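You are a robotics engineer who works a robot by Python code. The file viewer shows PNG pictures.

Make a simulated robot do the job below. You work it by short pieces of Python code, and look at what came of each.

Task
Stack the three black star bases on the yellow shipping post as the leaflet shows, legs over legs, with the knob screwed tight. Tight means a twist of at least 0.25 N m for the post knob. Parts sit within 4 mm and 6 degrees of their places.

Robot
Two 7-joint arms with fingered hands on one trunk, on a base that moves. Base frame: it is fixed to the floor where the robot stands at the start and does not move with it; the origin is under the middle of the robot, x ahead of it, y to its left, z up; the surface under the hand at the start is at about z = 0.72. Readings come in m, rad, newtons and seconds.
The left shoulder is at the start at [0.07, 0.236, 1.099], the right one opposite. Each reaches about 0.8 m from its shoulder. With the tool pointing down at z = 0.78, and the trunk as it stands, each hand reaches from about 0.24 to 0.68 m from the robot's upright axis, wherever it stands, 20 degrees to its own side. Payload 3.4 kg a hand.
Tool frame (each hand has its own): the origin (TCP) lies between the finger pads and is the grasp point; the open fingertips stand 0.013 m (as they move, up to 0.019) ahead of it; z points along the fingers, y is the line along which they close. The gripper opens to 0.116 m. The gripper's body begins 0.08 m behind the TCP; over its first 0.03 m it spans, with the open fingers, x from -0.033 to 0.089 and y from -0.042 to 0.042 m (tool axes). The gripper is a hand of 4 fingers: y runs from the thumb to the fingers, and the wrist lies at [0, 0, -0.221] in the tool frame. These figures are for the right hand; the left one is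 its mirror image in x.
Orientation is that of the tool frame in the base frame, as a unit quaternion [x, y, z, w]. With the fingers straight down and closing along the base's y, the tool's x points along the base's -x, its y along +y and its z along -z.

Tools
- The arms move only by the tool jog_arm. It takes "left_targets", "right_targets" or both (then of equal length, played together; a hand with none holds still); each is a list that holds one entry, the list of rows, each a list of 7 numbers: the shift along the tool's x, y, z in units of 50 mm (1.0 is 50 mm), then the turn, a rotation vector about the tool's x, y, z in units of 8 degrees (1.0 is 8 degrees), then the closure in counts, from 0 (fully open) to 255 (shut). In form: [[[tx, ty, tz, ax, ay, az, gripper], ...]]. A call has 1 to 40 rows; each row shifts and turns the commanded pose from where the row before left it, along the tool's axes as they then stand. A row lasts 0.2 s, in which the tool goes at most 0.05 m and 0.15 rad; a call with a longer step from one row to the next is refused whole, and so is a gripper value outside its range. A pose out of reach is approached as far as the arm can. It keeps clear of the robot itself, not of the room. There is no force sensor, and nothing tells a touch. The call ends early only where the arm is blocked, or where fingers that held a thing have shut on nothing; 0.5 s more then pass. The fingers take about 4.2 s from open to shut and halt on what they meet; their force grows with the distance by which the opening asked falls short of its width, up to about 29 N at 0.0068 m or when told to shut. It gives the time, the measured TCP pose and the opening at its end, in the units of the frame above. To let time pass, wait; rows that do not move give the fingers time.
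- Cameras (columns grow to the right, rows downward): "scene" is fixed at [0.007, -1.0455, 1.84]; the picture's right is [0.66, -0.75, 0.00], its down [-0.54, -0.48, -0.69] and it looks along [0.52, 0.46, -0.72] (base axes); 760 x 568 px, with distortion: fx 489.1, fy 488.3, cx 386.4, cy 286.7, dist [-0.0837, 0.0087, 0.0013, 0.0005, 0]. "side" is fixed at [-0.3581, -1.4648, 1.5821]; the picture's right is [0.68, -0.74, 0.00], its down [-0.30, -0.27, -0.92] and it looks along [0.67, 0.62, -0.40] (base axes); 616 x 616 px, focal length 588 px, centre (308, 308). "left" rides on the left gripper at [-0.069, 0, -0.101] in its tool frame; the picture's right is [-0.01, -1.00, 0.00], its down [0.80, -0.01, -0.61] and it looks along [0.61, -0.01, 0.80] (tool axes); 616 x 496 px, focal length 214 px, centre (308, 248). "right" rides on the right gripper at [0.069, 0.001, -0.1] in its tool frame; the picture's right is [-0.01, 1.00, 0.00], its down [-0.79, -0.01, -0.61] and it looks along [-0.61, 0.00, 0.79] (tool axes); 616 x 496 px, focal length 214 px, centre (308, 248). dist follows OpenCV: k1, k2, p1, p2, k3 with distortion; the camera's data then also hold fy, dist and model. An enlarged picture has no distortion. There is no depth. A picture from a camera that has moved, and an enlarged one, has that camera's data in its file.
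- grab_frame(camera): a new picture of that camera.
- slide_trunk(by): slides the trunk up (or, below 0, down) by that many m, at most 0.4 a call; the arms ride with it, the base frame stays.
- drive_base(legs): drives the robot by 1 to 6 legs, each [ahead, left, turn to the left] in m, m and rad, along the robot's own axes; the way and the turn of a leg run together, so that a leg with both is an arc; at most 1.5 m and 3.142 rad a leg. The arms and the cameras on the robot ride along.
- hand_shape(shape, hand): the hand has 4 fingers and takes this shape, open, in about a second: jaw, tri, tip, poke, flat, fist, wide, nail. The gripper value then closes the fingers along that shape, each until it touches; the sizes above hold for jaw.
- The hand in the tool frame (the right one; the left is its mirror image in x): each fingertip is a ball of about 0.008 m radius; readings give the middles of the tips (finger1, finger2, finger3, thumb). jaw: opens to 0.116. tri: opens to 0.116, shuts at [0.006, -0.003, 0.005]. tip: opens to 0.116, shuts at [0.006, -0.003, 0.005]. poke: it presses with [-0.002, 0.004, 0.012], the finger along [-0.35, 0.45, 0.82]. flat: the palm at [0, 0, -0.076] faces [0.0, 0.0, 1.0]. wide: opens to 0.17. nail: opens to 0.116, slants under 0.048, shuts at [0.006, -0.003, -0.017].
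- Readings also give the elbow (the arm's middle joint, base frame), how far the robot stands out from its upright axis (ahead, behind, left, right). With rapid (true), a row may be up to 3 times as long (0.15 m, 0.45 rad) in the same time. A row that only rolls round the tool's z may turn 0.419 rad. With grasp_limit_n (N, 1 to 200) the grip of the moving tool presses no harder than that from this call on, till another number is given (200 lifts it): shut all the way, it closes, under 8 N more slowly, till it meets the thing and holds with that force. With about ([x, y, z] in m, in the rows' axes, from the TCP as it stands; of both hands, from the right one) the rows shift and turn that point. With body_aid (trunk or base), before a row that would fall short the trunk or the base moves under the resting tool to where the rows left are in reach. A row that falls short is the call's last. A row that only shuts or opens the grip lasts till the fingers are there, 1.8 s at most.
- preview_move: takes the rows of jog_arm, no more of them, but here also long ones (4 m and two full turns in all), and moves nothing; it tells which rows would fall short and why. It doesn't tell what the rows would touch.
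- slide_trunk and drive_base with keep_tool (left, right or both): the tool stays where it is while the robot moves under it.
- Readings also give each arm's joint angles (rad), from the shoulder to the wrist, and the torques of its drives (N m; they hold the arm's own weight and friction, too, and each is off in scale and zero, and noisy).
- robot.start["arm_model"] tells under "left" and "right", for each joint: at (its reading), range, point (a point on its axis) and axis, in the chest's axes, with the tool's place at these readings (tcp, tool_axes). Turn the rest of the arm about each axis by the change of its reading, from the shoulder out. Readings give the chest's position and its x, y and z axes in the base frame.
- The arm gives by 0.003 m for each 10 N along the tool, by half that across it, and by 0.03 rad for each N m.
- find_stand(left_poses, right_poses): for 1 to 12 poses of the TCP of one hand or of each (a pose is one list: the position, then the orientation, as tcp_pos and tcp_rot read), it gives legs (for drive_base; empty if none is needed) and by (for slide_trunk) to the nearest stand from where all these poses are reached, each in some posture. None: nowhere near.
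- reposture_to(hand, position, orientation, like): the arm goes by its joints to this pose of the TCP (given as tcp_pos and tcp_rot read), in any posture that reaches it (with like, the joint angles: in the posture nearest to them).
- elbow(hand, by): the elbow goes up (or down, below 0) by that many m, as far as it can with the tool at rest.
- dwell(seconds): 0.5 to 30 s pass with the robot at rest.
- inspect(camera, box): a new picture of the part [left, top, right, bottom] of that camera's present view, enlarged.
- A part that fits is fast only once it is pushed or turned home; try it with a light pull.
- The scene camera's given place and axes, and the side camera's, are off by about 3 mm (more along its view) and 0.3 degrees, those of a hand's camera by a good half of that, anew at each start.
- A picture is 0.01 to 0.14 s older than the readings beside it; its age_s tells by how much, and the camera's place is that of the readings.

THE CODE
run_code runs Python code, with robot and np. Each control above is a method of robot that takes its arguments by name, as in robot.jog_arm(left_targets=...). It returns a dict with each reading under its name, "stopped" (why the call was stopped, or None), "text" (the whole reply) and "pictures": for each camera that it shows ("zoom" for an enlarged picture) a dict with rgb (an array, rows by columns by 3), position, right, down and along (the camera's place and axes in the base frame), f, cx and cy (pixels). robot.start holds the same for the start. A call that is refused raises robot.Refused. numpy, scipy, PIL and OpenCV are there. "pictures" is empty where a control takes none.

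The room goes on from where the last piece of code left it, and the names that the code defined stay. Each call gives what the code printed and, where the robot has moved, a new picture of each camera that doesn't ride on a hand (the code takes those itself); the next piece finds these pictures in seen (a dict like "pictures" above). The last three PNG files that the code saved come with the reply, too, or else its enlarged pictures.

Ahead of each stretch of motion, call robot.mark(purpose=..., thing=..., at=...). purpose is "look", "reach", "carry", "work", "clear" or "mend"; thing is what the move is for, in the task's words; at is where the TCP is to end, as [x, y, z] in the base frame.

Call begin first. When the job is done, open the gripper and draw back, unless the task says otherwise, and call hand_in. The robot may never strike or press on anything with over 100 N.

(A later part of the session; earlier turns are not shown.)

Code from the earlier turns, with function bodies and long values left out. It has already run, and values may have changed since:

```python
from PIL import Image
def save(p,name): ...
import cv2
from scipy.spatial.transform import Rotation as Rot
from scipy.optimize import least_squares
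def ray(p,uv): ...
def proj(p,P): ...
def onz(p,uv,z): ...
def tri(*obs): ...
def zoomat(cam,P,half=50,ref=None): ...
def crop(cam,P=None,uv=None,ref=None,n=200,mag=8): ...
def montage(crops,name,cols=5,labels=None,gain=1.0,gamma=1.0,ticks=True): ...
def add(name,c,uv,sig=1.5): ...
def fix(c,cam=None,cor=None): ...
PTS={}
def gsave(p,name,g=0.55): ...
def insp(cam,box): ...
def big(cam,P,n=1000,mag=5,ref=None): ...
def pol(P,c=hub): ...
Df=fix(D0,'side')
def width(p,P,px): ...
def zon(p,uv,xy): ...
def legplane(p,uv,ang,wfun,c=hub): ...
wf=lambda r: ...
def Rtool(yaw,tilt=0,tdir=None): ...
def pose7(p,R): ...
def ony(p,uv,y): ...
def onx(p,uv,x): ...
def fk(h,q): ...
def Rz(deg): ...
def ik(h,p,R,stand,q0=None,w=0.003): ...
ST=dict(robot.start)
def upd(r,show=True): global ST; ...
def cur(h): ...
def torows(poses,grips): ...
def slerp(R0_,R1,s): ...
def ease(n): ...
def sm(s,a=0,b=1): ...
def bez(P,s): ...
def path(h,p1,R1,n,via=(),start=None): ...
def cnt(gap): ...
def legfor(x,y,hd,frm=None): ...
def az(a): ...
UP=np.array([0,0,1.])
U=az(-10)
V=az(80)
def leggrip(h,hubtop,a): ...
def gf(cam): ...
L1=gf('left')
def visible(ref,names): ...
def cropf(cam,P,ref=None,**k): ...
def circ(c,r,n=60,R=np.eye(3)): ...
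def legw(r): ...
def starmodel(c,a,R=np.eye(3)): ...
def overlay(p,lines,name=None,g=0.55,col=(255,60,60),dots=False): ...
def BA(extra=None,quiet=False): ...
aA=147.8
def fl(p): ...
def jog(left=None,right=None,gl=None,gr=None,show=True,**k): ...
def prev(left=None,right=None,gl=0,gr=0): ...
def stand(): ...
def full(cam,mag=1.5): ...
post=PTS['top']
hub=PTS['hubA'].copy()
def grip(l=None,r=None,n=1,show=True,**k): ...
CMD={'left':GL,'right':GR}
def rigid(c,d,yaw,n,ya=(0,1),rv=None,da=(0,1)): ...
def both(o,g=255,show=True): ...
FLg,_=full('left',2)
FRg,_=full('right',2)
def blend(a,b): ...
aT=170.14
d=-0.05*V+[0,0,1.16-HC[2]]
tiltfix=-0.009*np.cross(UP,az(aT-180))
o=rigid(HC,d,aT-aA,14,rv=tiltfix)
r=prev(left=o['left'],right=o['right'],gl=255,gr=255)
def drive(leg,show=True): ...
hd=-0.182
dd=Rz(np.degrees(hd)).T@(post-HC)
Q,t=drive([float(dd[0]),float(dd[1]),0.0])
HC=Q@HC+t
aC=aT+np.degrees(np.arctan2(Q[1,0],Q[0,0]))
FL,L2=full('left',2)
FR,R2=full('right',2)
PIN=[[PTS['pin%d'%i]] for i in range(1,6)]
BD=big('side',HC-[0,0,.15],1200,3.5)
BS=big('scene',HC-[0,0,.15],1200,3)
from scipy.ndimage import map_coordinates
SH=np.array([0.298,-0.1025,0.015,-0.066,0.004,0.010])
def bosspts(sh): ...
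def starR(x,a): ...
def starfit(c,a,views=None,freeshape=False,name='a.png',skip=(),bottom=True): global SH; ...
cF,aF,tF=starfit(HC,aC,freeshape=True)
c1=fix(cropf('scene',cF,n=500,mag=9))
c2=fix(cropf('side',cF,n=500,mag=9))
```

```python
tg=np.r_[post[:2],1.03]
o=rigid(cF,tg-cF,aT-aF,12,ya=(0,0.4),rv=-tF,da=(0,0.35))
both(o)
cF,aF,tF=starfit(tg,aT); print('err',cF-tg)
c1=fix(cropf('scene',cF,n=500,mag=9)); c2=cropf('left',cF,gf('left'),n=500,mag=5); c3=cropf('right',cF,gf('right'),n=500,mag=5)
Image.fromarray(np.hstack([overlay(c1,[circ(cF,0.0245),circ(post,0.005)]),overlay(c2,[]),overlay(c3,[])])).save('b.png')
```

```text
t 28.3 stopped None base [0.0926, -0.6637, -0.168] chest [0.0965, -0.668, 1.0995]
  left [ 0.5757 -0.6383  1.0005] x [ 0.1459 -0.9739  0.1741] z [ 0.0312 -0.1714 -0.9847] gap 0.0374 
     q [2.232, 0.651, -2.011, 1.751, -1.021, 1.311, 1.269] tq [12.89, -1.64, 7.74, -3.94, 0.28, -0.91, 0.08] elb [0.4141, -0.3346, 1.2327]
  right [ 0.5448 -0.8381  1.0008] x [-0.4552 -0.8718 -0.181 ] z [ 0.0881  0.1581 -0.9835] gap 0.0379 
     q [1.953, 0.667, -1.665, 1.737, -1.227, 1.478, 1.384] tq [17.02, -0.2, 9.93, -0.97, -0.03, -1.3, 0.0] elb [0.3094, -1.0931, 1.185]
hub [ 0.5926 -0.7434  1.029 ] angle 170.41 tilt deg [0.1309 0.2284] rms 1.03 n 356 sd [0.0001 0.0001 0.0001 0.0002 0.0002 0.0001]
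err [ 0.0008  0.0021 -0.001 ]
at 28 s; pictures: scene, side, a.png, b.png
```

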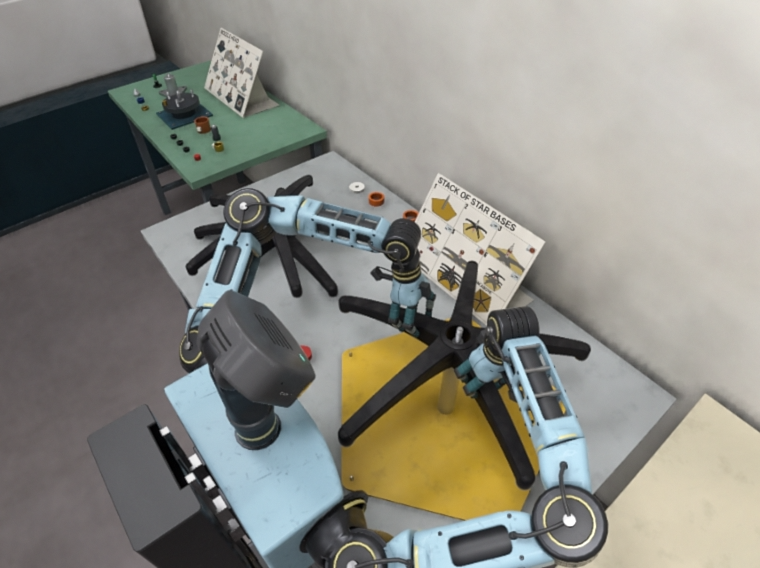

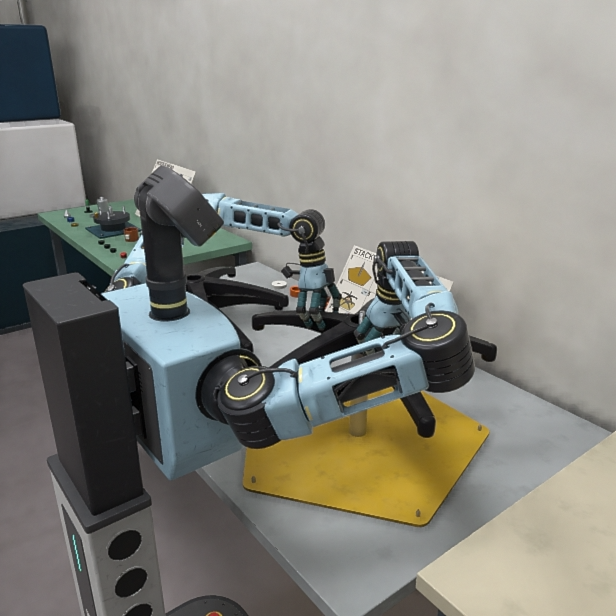

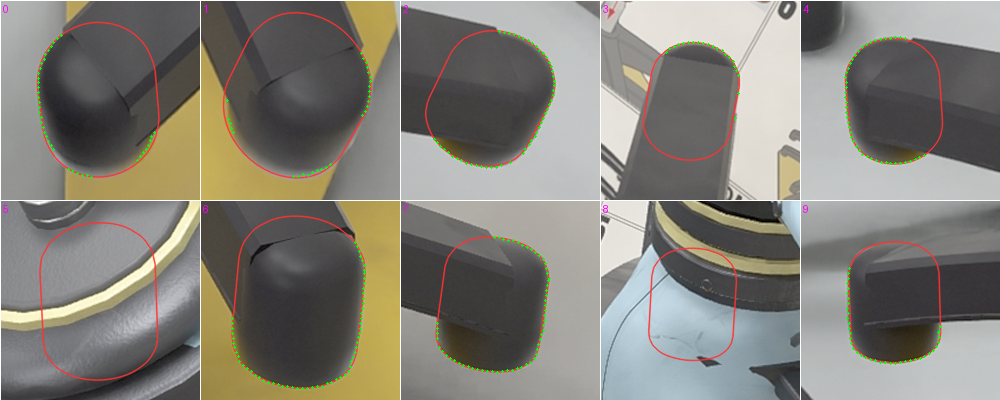

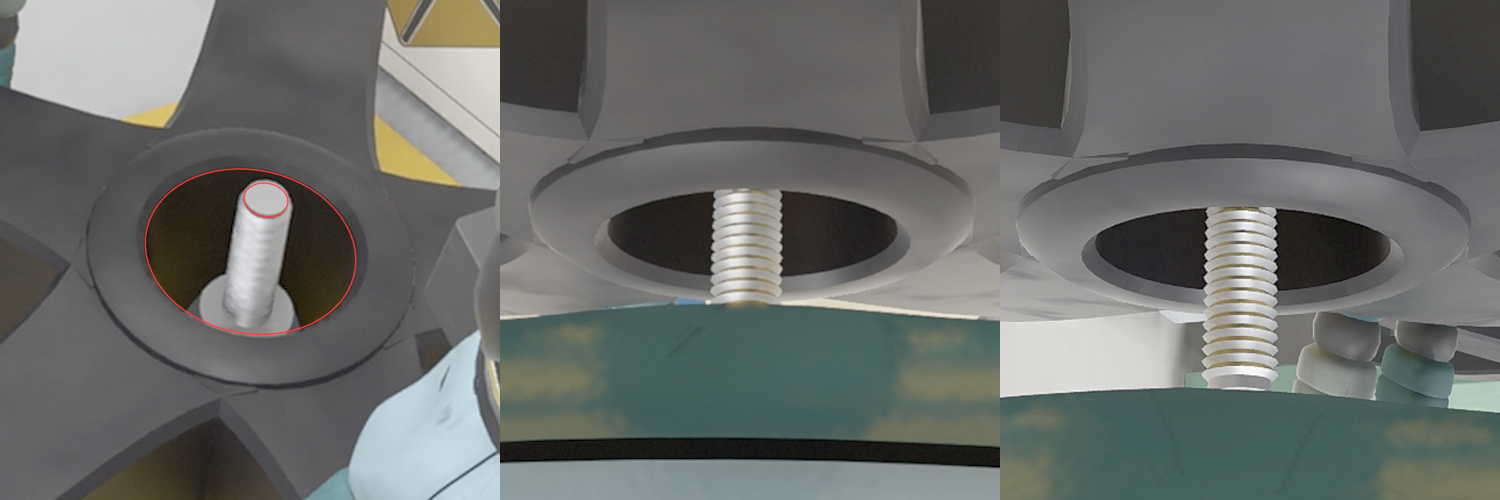

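```python
tg=np.r_[post[:2],0.857]
o=rigid(cF,tg-cF,aT-aF,14,ya=(0,0.4),rv=-tF,da=(0,0.3)); r=prev(left=o['left'],right=o['right'],gl=255,gr=255)
if 'every row is in reach' in r['text']:
    both(o)
    cF,aF,tF=starfit(tg,aT); print('err',cF-tg)
    montage([cropf(cam,PTS['pin%d'%i],mag=7) for cam in('scene','side') for i in range(1,6)],'b.png',gamma=.7)
```

```text
every row is in reach
left fingertips at the last pose, as now bent (base frame): [[0.548, -0.628, 0.82], [0.551, -0.666, 0.827], [0.606, -0.658, 0.827], [0.598, -0.621, 0.821]]
right fingertips at the last pose, as now bent (base frame): [[0.51, -0.844, 0.822], [0.525, -0.81, 0.829], [0.575, -0.836, 0.83], [0.554, -0.868, 0.823]]
t 31.6 stopped None base [0.0925, -0.6637, -0.168] chest [0.0965, -0.668, 1.0994]
  left [ 0.575  -0.6399  0.8282] x [ 0.1444 -0.9733  0.1785] z [ 0.0328 -0.1756 -0.9839] gap 0.0374 
     q [1.969, 0.604, -2.21, 1.829, -1.302, 0.934, 1.363] tq [13.41, -2.23, 8.18, -2.05, 0.13, -1.22, 0.0] elb [0.448, -0.3469, 1.1745]
  right [ 0.5409 -0.8403  0.8287] x [-0.4582 -0.8702 -0.181 ] z [ 0.0988  0.1525 -0.9834] gap 0.0379 
     q [1.705, 0.675, -1.883, 1.826, -1.52, 1.141, 1.445] tq [17.22, -1.28, 10.42, 0.57, -0.04, -1.46, -0.04] elb [0.322, -1.0977, 1.1225]
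hub [ 0.5898 -0.7448  0.8569] angle 170.29 tilt deg [-0.2408  0.078 ] rms 0.94 n 327 sd [0.0001 0.0001 0.0001 0.0004 0.0002 0.0002]
err [-0.002   0.0007 -0.0001]
at 32 s; pictures: scene, side, a.png, b.png
```

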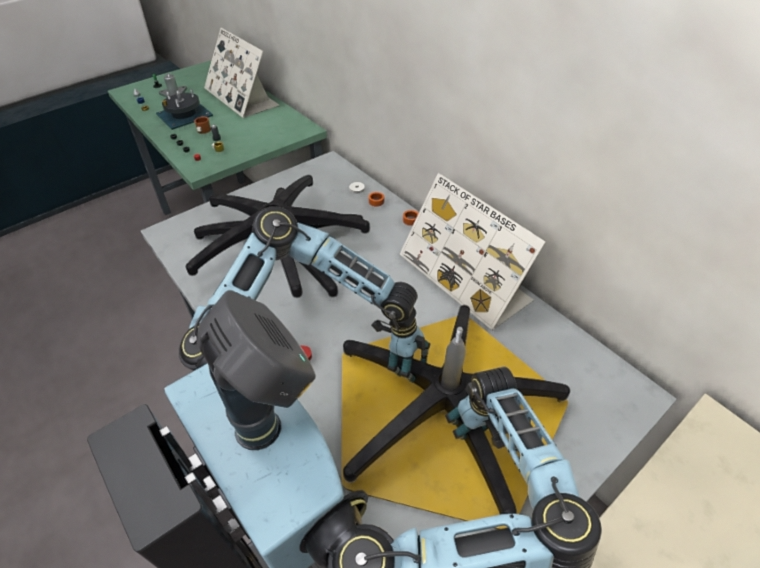

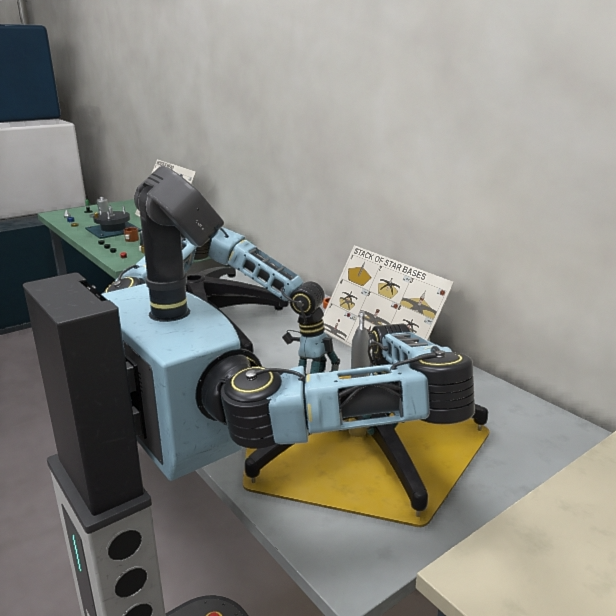

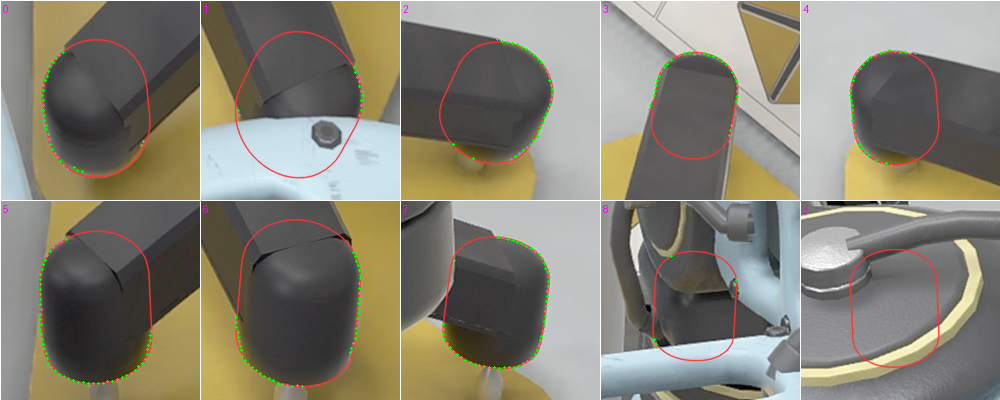

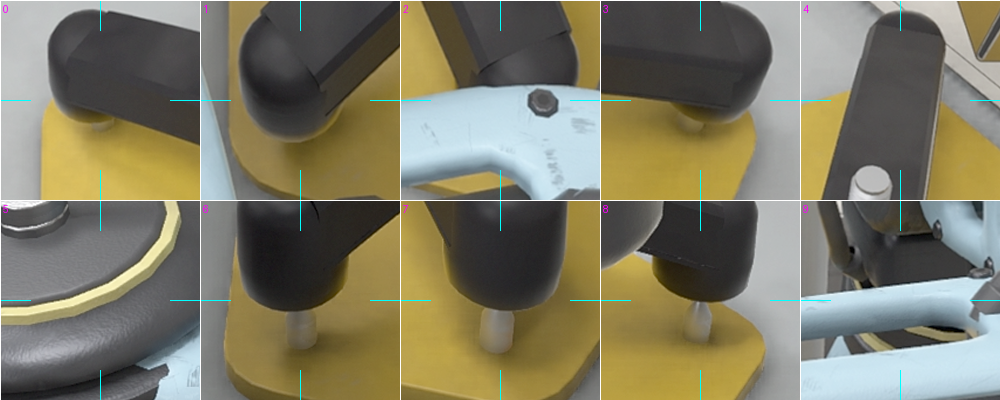

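```python
tg=np.r_[post[:2],0.835]
o=rigid(cF,tg-cF,aT-aF,8,ya=(0,0.3),rv=-tF,da=(0,0.25))
both(o)
cF,aF,tF=starfit(tg,aT); print('err',cF-tg)
montage([cropf(cam,PTS['pin%d'%i],mag=7) for cam in('scene','side') for i in range(1,6)],'b.png',gamma=.7)
```

```text
t 33.5 stopped None base [0.0925, -0.6637, -0.168] chest [0.0966, -0.6681, 1.0994]
  left [ 0.5776 -0.6418  0.8057] x [ 0.1428 -0.9738  0.1771] z [ 0.0339 -0.174  -0.9842] gap 0.0378 
     q [1.922, 0.581, -2.224, 1.803, -1.333, 0.897, 1.368] tq [13.47, -2.46, 8.16, -1.57, 0.29, -1.19, 0.01] elb [0.4503, -0.3566, 1.1694]
  right [ 0.5424 -0.8427  0.807 ] x [-0.4662 -0.8653 -0.1841] z [ 0.0964  0.1572 -0.9828] gap 0.0379 
     q [1.66, 0.667, -1.901, 1.799, -1.552, 1.101, 1.44] tq [17.49, -1.09, 10.71, 0.39, -0.04, -1.45, 0.01] elb [0.3221, -1.0972, 1.1115]
hub [ 0.5918 -0.7466  0.8352] angle 170.19 tilt deg [0.2867 0.1885] rms 1.01 n 240 sd [0.0001 0.0001 0.0002 0.0005 0.0005 0.0002]
err [ 0.     -0.001   0.0002]
at 33 s; pictures: scene, side, a.png, b.png
```

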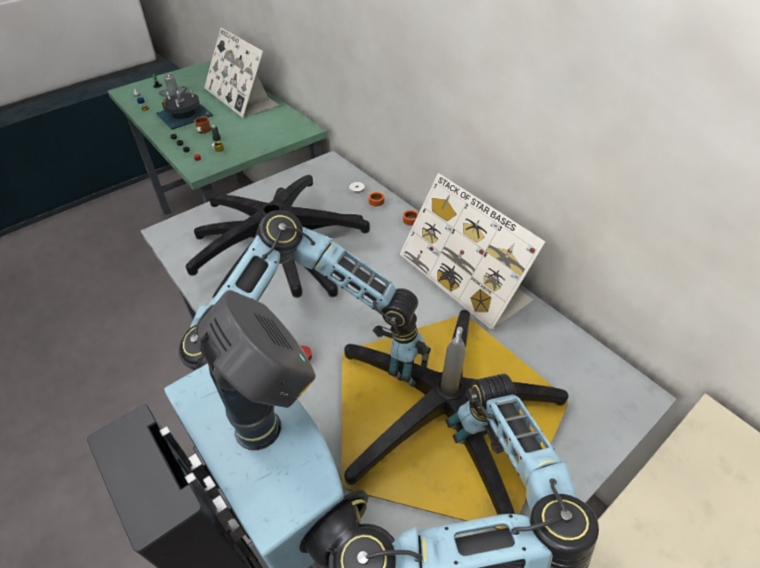

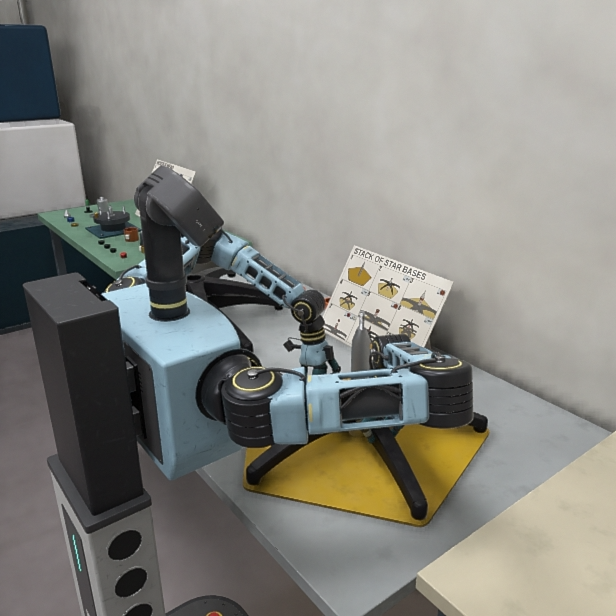

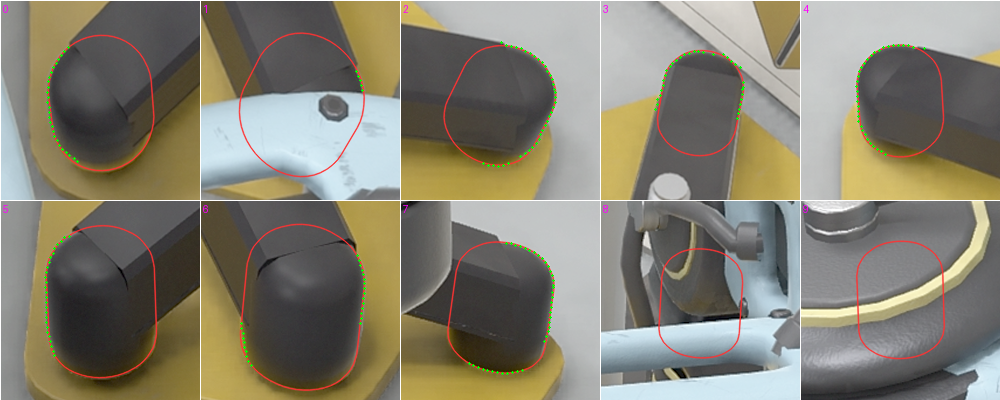

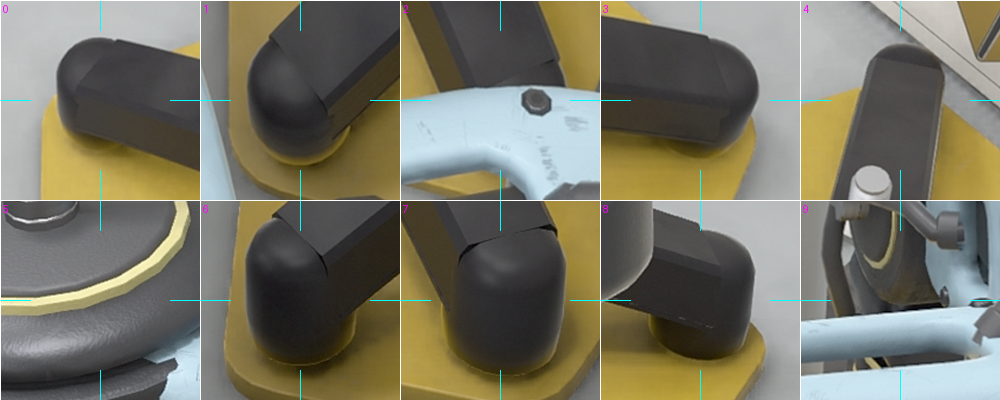

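```python
def force(h,A,B):
    """change of the force the arm exerts at the TCP between readings A and B (base axes)"""
    q=np.array(B[h+'_joint angles']); p,R,pts,ax=fk(h,q); J=np.array([np.r_[np.cross(a,p-c),a] for a,c in zip(ax,pts)])
    dt=np.array(B[h+'_joint torques'])-np.array(A[h+'_joint torques']); W=1/np.array([.5,.5,.5,.4,.12,.12,.06])
    w=np.linalg.lstsq(J*W[:,None],dt*W,rcond=None)[0]; C=np.array(B['chest axes']).T
    return np.round(np.r_[C@w[:3],C@w[3:]],2)
A=dict(ST)
both(rigid(cF,[0,0.0007,-0.003],0,3,rv=-tF*0.7),show=False)
for h in CMD: print(h,force(h,A,ST),cur(h)[0])
cF,aF,tF=starfit(cF-[0,0,0.002],aT)
```

```text
left [-3.3   4.84  2.34 -0.9  -0.78  0.15] [ 0.5772 -0.6398  0.8045]
right [-1.32  0.08 -1.28  0.05 -0.31 -0.07] [ 0.5422 -0.8402  0.8046]
hub [ 0.592  -0.746   0.8332] angle 170.06 tilt deg [ 0.0276 -0.02  ] rms 0.99 n 248 sd [0.0001 0.0001 0.0001 0.0004 0.0003 0.0002]
at 34 s; pictures: scene, side, a.png
```

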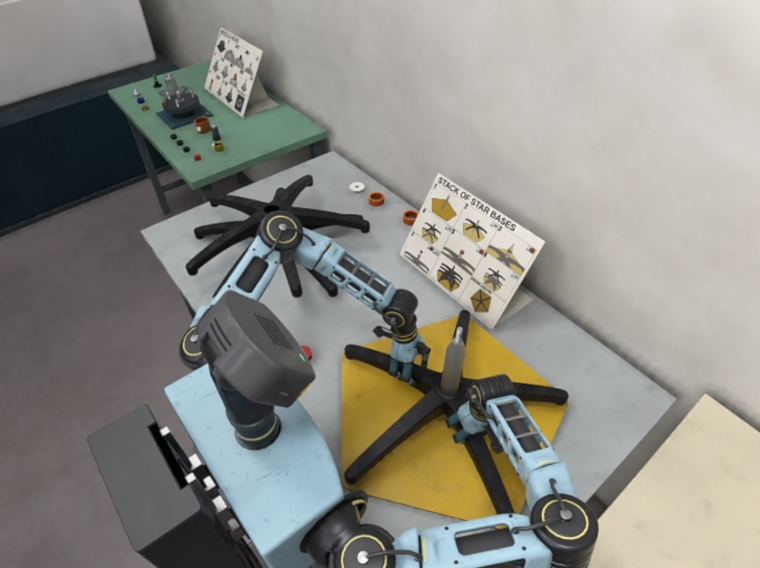

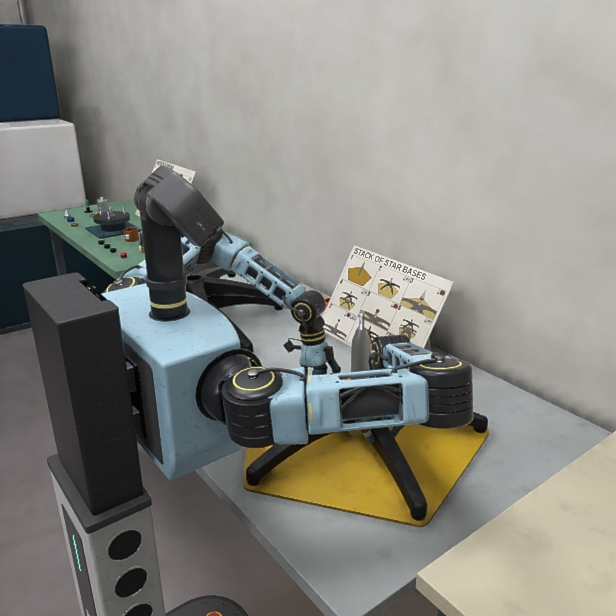

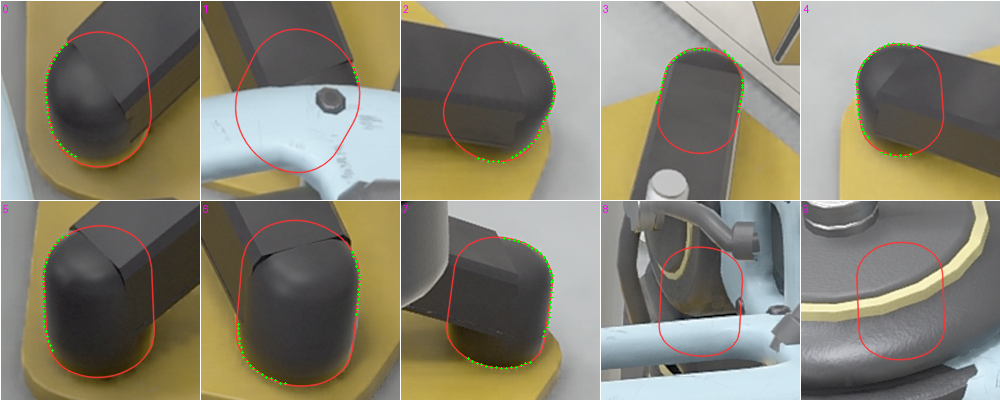

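```python
Z1=cF[2]
def rob(p,R=None,st=None):
    x,y,hd,cz=st or stand(); C=Rz(hd); P=C@np.array(p,float)+[x,y,0]
    return P if R is None else (P,C@R)
s2=(*(0.30*U-0.13*V)[:2],-40,1.1)
P=PTS['sp2'].copy();P[2]=0.738
for tl in(40,45):
    q,e,pts=ik('left',P,Rtool(-13,tl,-13),s2,q0=[1.4,.5,-2.0,.8,-1.2,0.6,1.6]); print(q,e,pts[3],pts[5])
TLp=rob([0.49,0.45,0.97],Rtool(27,45,27)); TRp=rob([0.34,-0.23,0.97],Rtool(-108,10,72))
n=14
pl=path('left',*TLp,n,via=[CMD['left'][0]-0.17*CMD['left'][1][:,2]],start=CMD['left'])
pl=[(p,slerp(CMD['left'][1],TLp[1],sm(i/n,0.15,1))) for i,(p,R) in enumerate(pl)]
print(np.degrees(Rot.from_matrix(CMD['left'][1].T@TLp[1]).magnitude()))
def path2(h,goal,n,via=(),ra=(0,1),start=None):
    st=start or CMD[h]; ps=path(h,*goal,n,via=via,start=st)
    # turn with a flat-topped speed profile
    t=np.clip((np.arange(n)+.5)/n-ra[0],0,None)/(ra[1]-ra[0]); w=np.clip(np.minimum(t,1-t)/0.22,0,1); s=np.r_[0,np.cumsum(w)]/w.sum()
    return [(p,slerp(st[1],goal[1],si)) for (p,_),si in zip(ps,s)]
n=18
pl=path2('left',TLp,n,via=[CMD['left'][0]-0.19*CMD['left'][1][:,2]],ra=(0.18,1))
pr=path2('right',TRp,n,via=[CMD['right'][0]-0.16*CMD['right'][1][:,2]],ra=(0.2,1))
print(np.abs(np.array(torows(pl,0))).max(0), np.linalg.norm(np.array(torows(pl,0))[:,3:6],axis=1).max())
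r=prev(left=pl,right=pr)
```

```text
[ 1.4137  0.7194 -2.243   0.641  -1.424   0.3937  2.1997] 0.00023530680090563268 [ 0.7469 -0.0553  1.0482] [ 0.9955 -0.162   0.9078]
[ 1.3678  0.7958 -2.0958  0.7597 -1.9098  0.3608  2.5533] 0.0004494135730112914 [ 0.7463 -0.0356  1.0441] [ 0.9819 -0.1588  0.8949]
103.37318580402793
[0.2746 0.7272 0.4512 0.4966 0.2639 0.9671 0.    ] 1.1187681608182147
every row is in reach
left fingertips at the last pose, as now bent (base frame): [[0.651, -0.331, 0.951], [0.677, -0.325, 0.978], [0.66, -0.271, 0.978], [0.635, -0.283, 0.952]]
right fingertips at the last pose, as now bent (base frame): [[0.359, -0.952, 0.963], [0.374, -0.918, 0.97], [0.424, -0.944, 0.969], [0.405, -0.975, 0.963]]
at 34 s; pictures: scene, side
```

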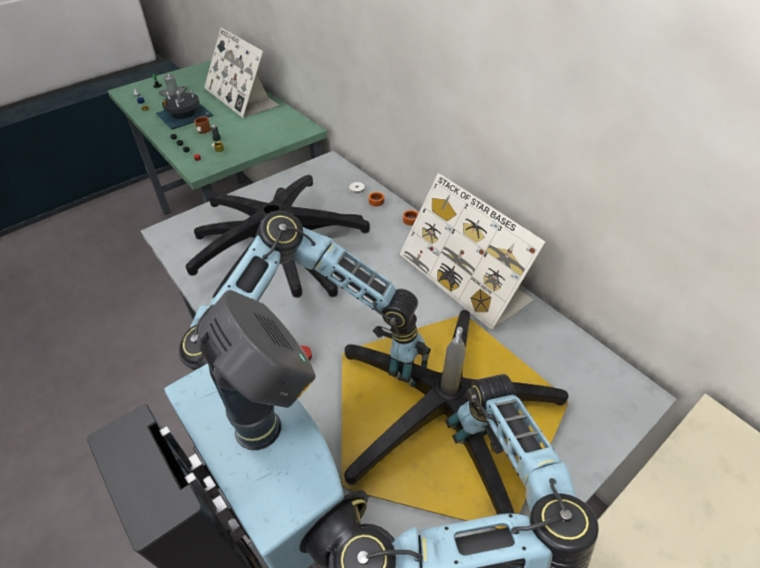

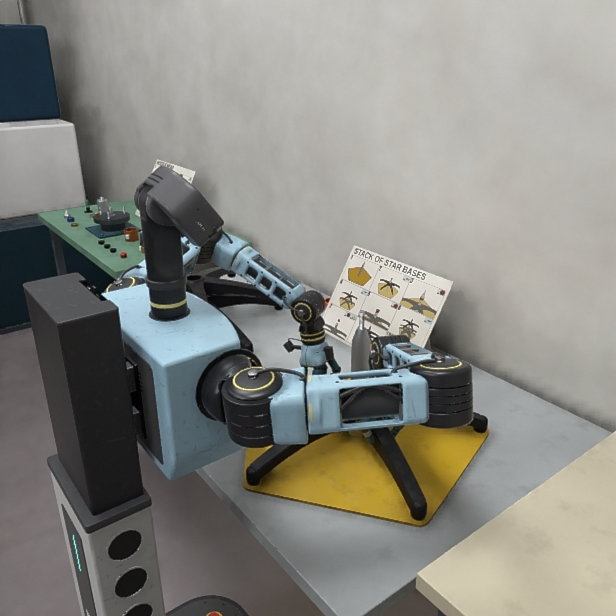

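```python
def go(left=None,right=None,gl=None,gr=None,show=True,**k):
    r=jog(left=left,right=right,gl=gl,gr=gr,show=show,**k)
    for h,p in(('left',left),('right',right)):
        if p is not None: CMD[h]=p[-1] if not r['stopped'] else cur(h)
    if 'short' in r['text']: print(r['text'][:400])
    return r
n=20
pl=path2('left',TLp,n,via=[CMD['left'][0]-0.19*CMD['left'][1][:,2]],ra=(0.2,1))
pr=path2('right',TRp,n,via=[CMD['right'][0]-0.16*CMD['right'][1][:,2]],ra=(0.2,1))
robot.mark(purpose='clear',thing='first black star base',at=fl(TLp[0]))
grip(cnt(0.07),cnt(0.07),show=False); print(ST['left_finger_gap'],ST['right_finger_gap'])
assert min(ST['left_finger_gap'],ST['right_finger_gap'])>0.06
go(pl,pr,np.linspace(cnt(0.07),cnt(0.09),n),np.linspace(cnt(0.07),cnt(0.08),n))
cF,aF,tF=starfit(cF,aT)
```

```text
0.0699 0.0701
t 40.8 stopped None base [0.0925, -0.6637, -0.168] chest [0.0927, -0.6676, 1.1005]
  left [ 0.6536 -0.3015  0.9668] x [0.6807 0.2098 0.7019] z [ 0.6704  0.2078 -0.7123] gap 0.0907 
     q [2.218, 1.662, -2.103, 2.171, -2.215, 1.274, 2.627] tq [4.48, -5.56, 4.73, -0.25, -0.5, -0.21, 0.1] elb [0.2525, -0.1771, 1.0881]
  right [ 0.3913 -0.9471  0.9702] x [-0.4626 -0.8686 -0.1773] z [ 0.0788  0.1589 -0.9841] gap 0.0798 
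     q [1.993, 1.379, -1.667, 2.354, -1.239, 1.566, 1.323] tq [6.46, -1.71, 5.42, -0.51, -0.07, -0.14, -0.02] elb [0.1503, -1.1843, 1.1282]
hub [ 0.5921 -0.7458  0.8332] angle 170.09 tilt deg [0.0349 0.0001] rms 1.19 n 241 sd [0.0001 0.0001 0.0002 0.0005 0.0004 0.0002]
at 41 s; pictures: scene, side, a.png
```

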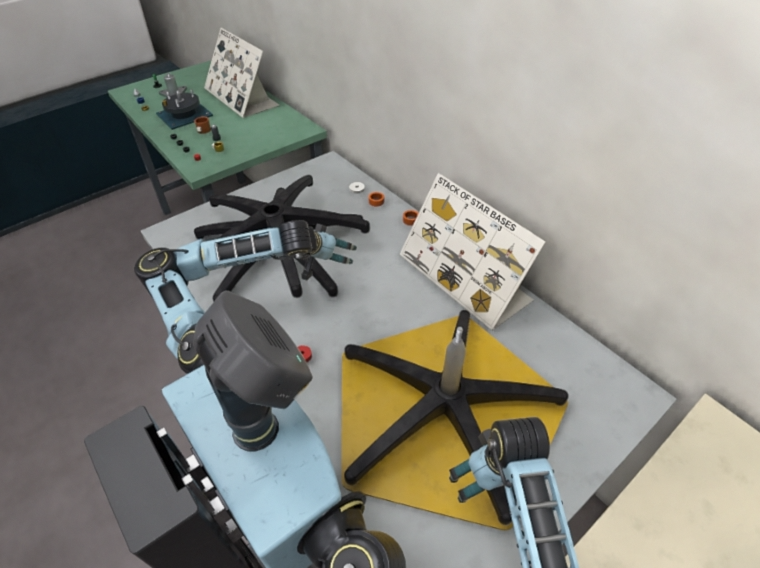

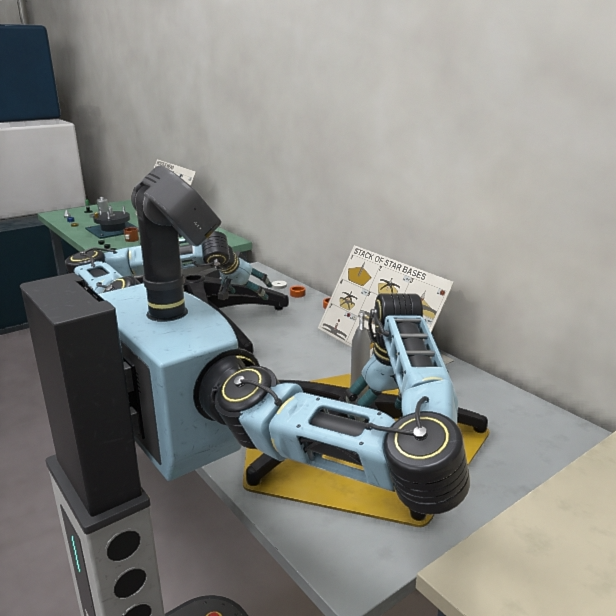

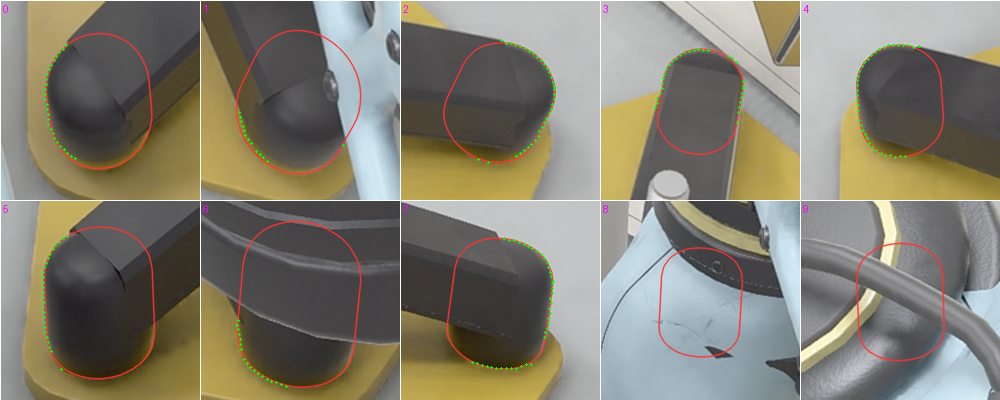

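```python
print('edge u',[onz(fix(L1),uv,0.722)@U for uv in[(240,217),(380,217),(560,218)]])
robot.mark(purpose='reach',thing='first orange spacer',at=fl(P))
leg=legfor(*s2[:3]); print(leg)
drive(leg)
r=upd(robot.hand_shape(shape='tip',hand='left'),False); print(ST['left_fingertips'],ST['left_finger_gap'])
print('u,v',np.array(ST['chest position'])@U,np.array(ST['chest position'])@V)
FL,L2=full('left',2); overlay(fix(FL),[circ(PTS['sp2'],0.03),circ(PTS['sp1'],0.03),circ(PTS['washer'],0.03)],'a.png',g=.8)
BS=big('scene',cur('left')[0]-[0,0,0.05],900,5); overlay(fix(BS),[],'b.png',g=.8)
BD=big('side',cur('left')[0]-[0,0,0.05],900,5); overlay(fix(BD),[],'c.png',g=.8);
```

```text
edge u [np.float64(0.3501834605103008), np.float64(0.3529968316040025), np.float64(0.35324877210611744)]
[-0.03968323817132582, 0.5207065829442137, -0.5301317007977318]
t 43.8 stopped None base [0.2728, -0.1804, -0.699] chest [0.2769, -0.1786, 1.1004]
  left [ 0.945  -0.1466  0.9651] x [ 0.6942 -0.1629  0.7011] z [ 0.6819 -0.1633 -0.713 ] gap 0.0907 
     q [2.218, 1.658, -2.105, 2.175, -2.217, 1.276, 2.63] tq [4.81, -6.85, 5.01, 0.16, -0.44, -0.14, 0.06] elb [0.661, 0.1623, 1.0882]
  right [ 0.3907 -0.5714  0.972 ] x [-0.8391 -0.5156 -0.1733] z [ 0.1451  0.0949 -0.9849] gap 0.0798 
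     q [1.993, 1.382, -1.667, 2.354, -1.239, 1.567, 1.318] tq [6.7, -1.3, 5.4, -0.7, -0.06, -0.15, -0.05] elb [0.0601, -0.6557, 1.1285]
turn [-30.4241 -30.5073 -30.3967 -30.3825]
[[-0.0187, 0.0655, 0.0053], [0.0189, 0.0657, 0.0051], [0.0193, -0.0666, 0.0055], [-0.0195, -0.0661, 0.0048]] 0.1159
u,v 0.3000278321709759 -0.13170155626561417
at 45 s; pictures: scene, side, a.png, b.png, c.png
```

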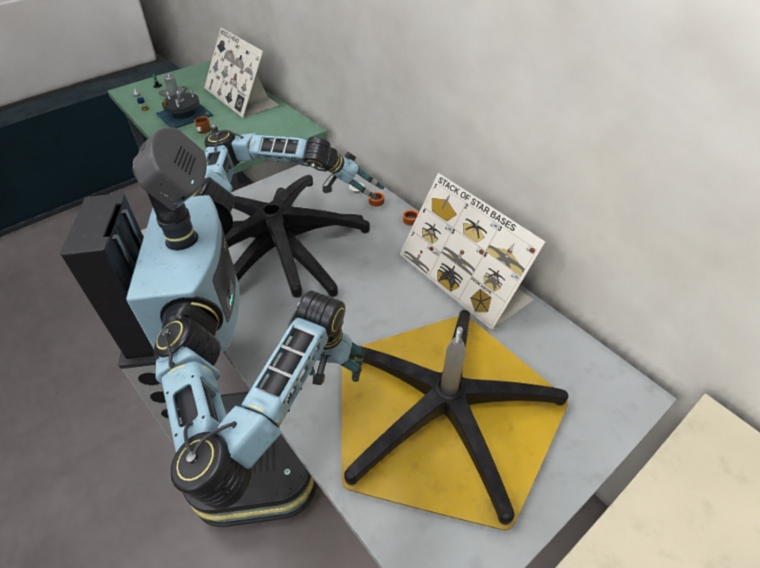

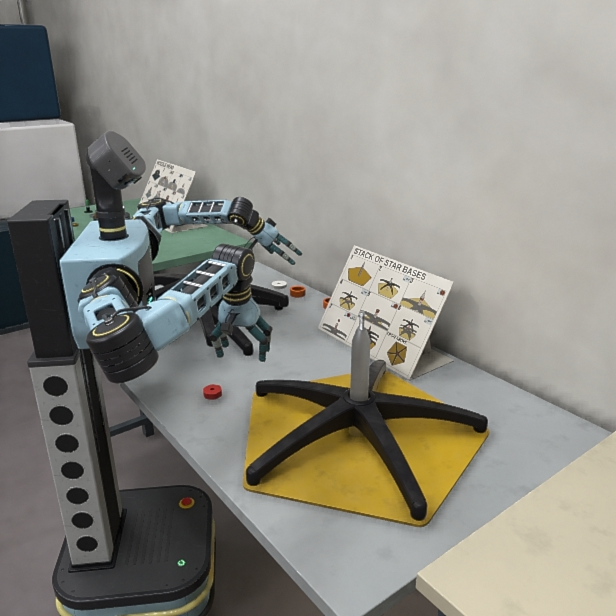

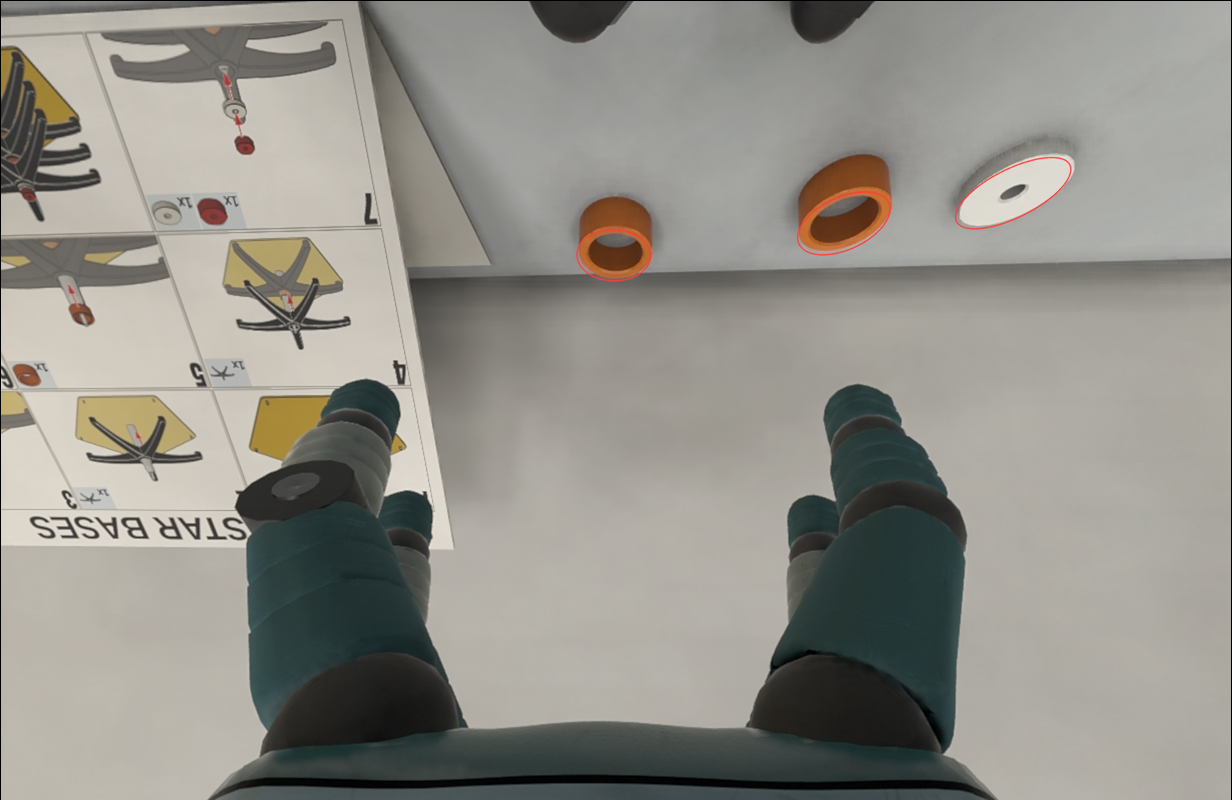

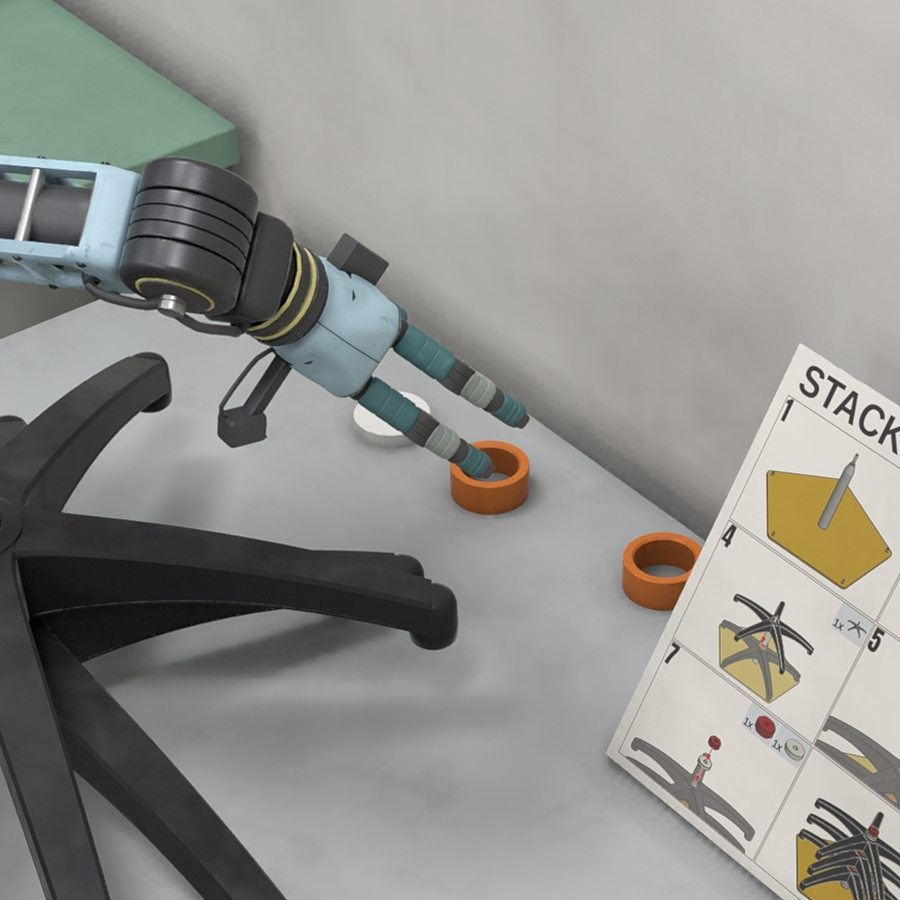

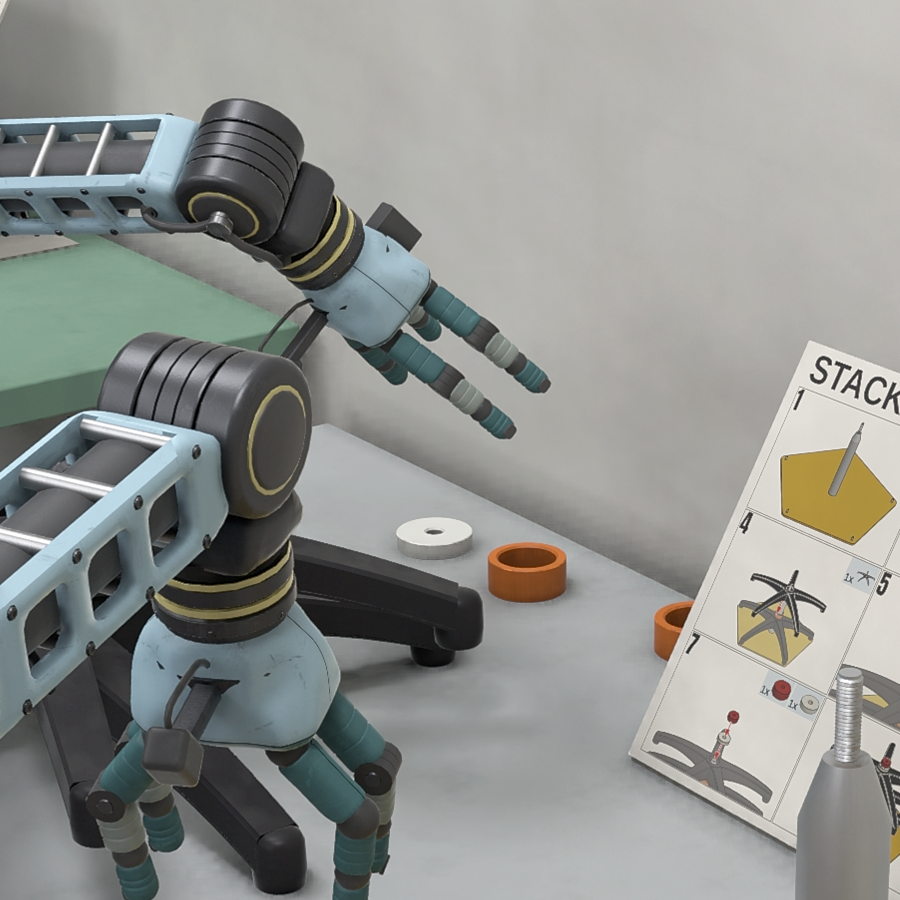

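```python
def ringfit(p,c,r,mask,rng=10,R=np.eye(3),sign=1):
    pass
lab=['sp2','sp1','washer']; C3=[cropf('left',PTS[n],L2,mag=3.5,n=300) for n in lab]; montage(C3,'c.png',cols=3)
Rg=Rtool(-13,45,-13); pin_t=np.array([-0.0127,-0.0015,0.005])
Pg=PTS['sp2']-[0,0,0.011]
hov=(Pg-Rg@pin_t+[0,0,0.045],Rg)
n=12; pl=path2('left',hov,n,via=[hov[0]+[-0.01,0,0.15]],start=cur('left'))
r=prev(left=pl)
if 'every row is in reach' in r['text']:
    go(left=pl,gl=np.linspace(8,cnt(0.078),n)); print(ST['left_fingertips'])
    FL,L3=full('left',2); overlay(fix(FL),[circ(PTS['sp2'],0.03)],'a.png',g=.8)
    BS=big('scene',cur('left')[0]-[0.05,0,0.0],700,6); BD=big('side',cur('left')[0]-[0.05,0,0.0],700,6); Image.fromarray(np.hstack([BS['rgb'],BD['rgb']])).save('b.png')
```

```text
every row is in reach
left fingertips at the last pose, as now bent (base frame): [[1.114, -0.259, 0.776], [1.141, -0.265, 0.803], [1.171, -0.137, 0.803], [1.144, -0.131, 0.776]]
t 47.7 stopped None base [0.2717, -0.1797, -0.7] chest [0.2748, -0.1812, 1.1007]
  left [ 1.1398 -0.1963  0.7926] x [ 0.6963 -0.1628  0.699 ] z [ 0.6808 -0.1586 -0.7151] gap 0.0755 
     q [1.499, 0.906, -2.039, 0.922, -1.937, 0.492, 2.489] tq [11.67, -0.52, 3.06, -2.43, -0.24, -0.28, 0.09] elb [0.7513, -0.0145, 1.0755]
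  right [ 0.3893 -0.5743  0.9702] x [-0.8388 -0.5148 -0.1769] z [ 0.1488  0.0958 -0.9842] gap 0.0798 
     q [1.993, 1.384, -1.665, 2.36, -1.239, 1.567, 1.323] tq [6.58, -2.1, 5.39, -0.69, -0.07, -0.21, -0.03] elb [0.0599, -0.6557, 1.1319]
[[-0.0191, 0.0452, 0.0051], [0.0196, 0.0448, 0.0043], [0.0195, -0.0451, 0.0052], [-0.0195, -0.0466, 0.0051]]
at 48 s; pictures: scene, side, c.png, a.png, b.png
```

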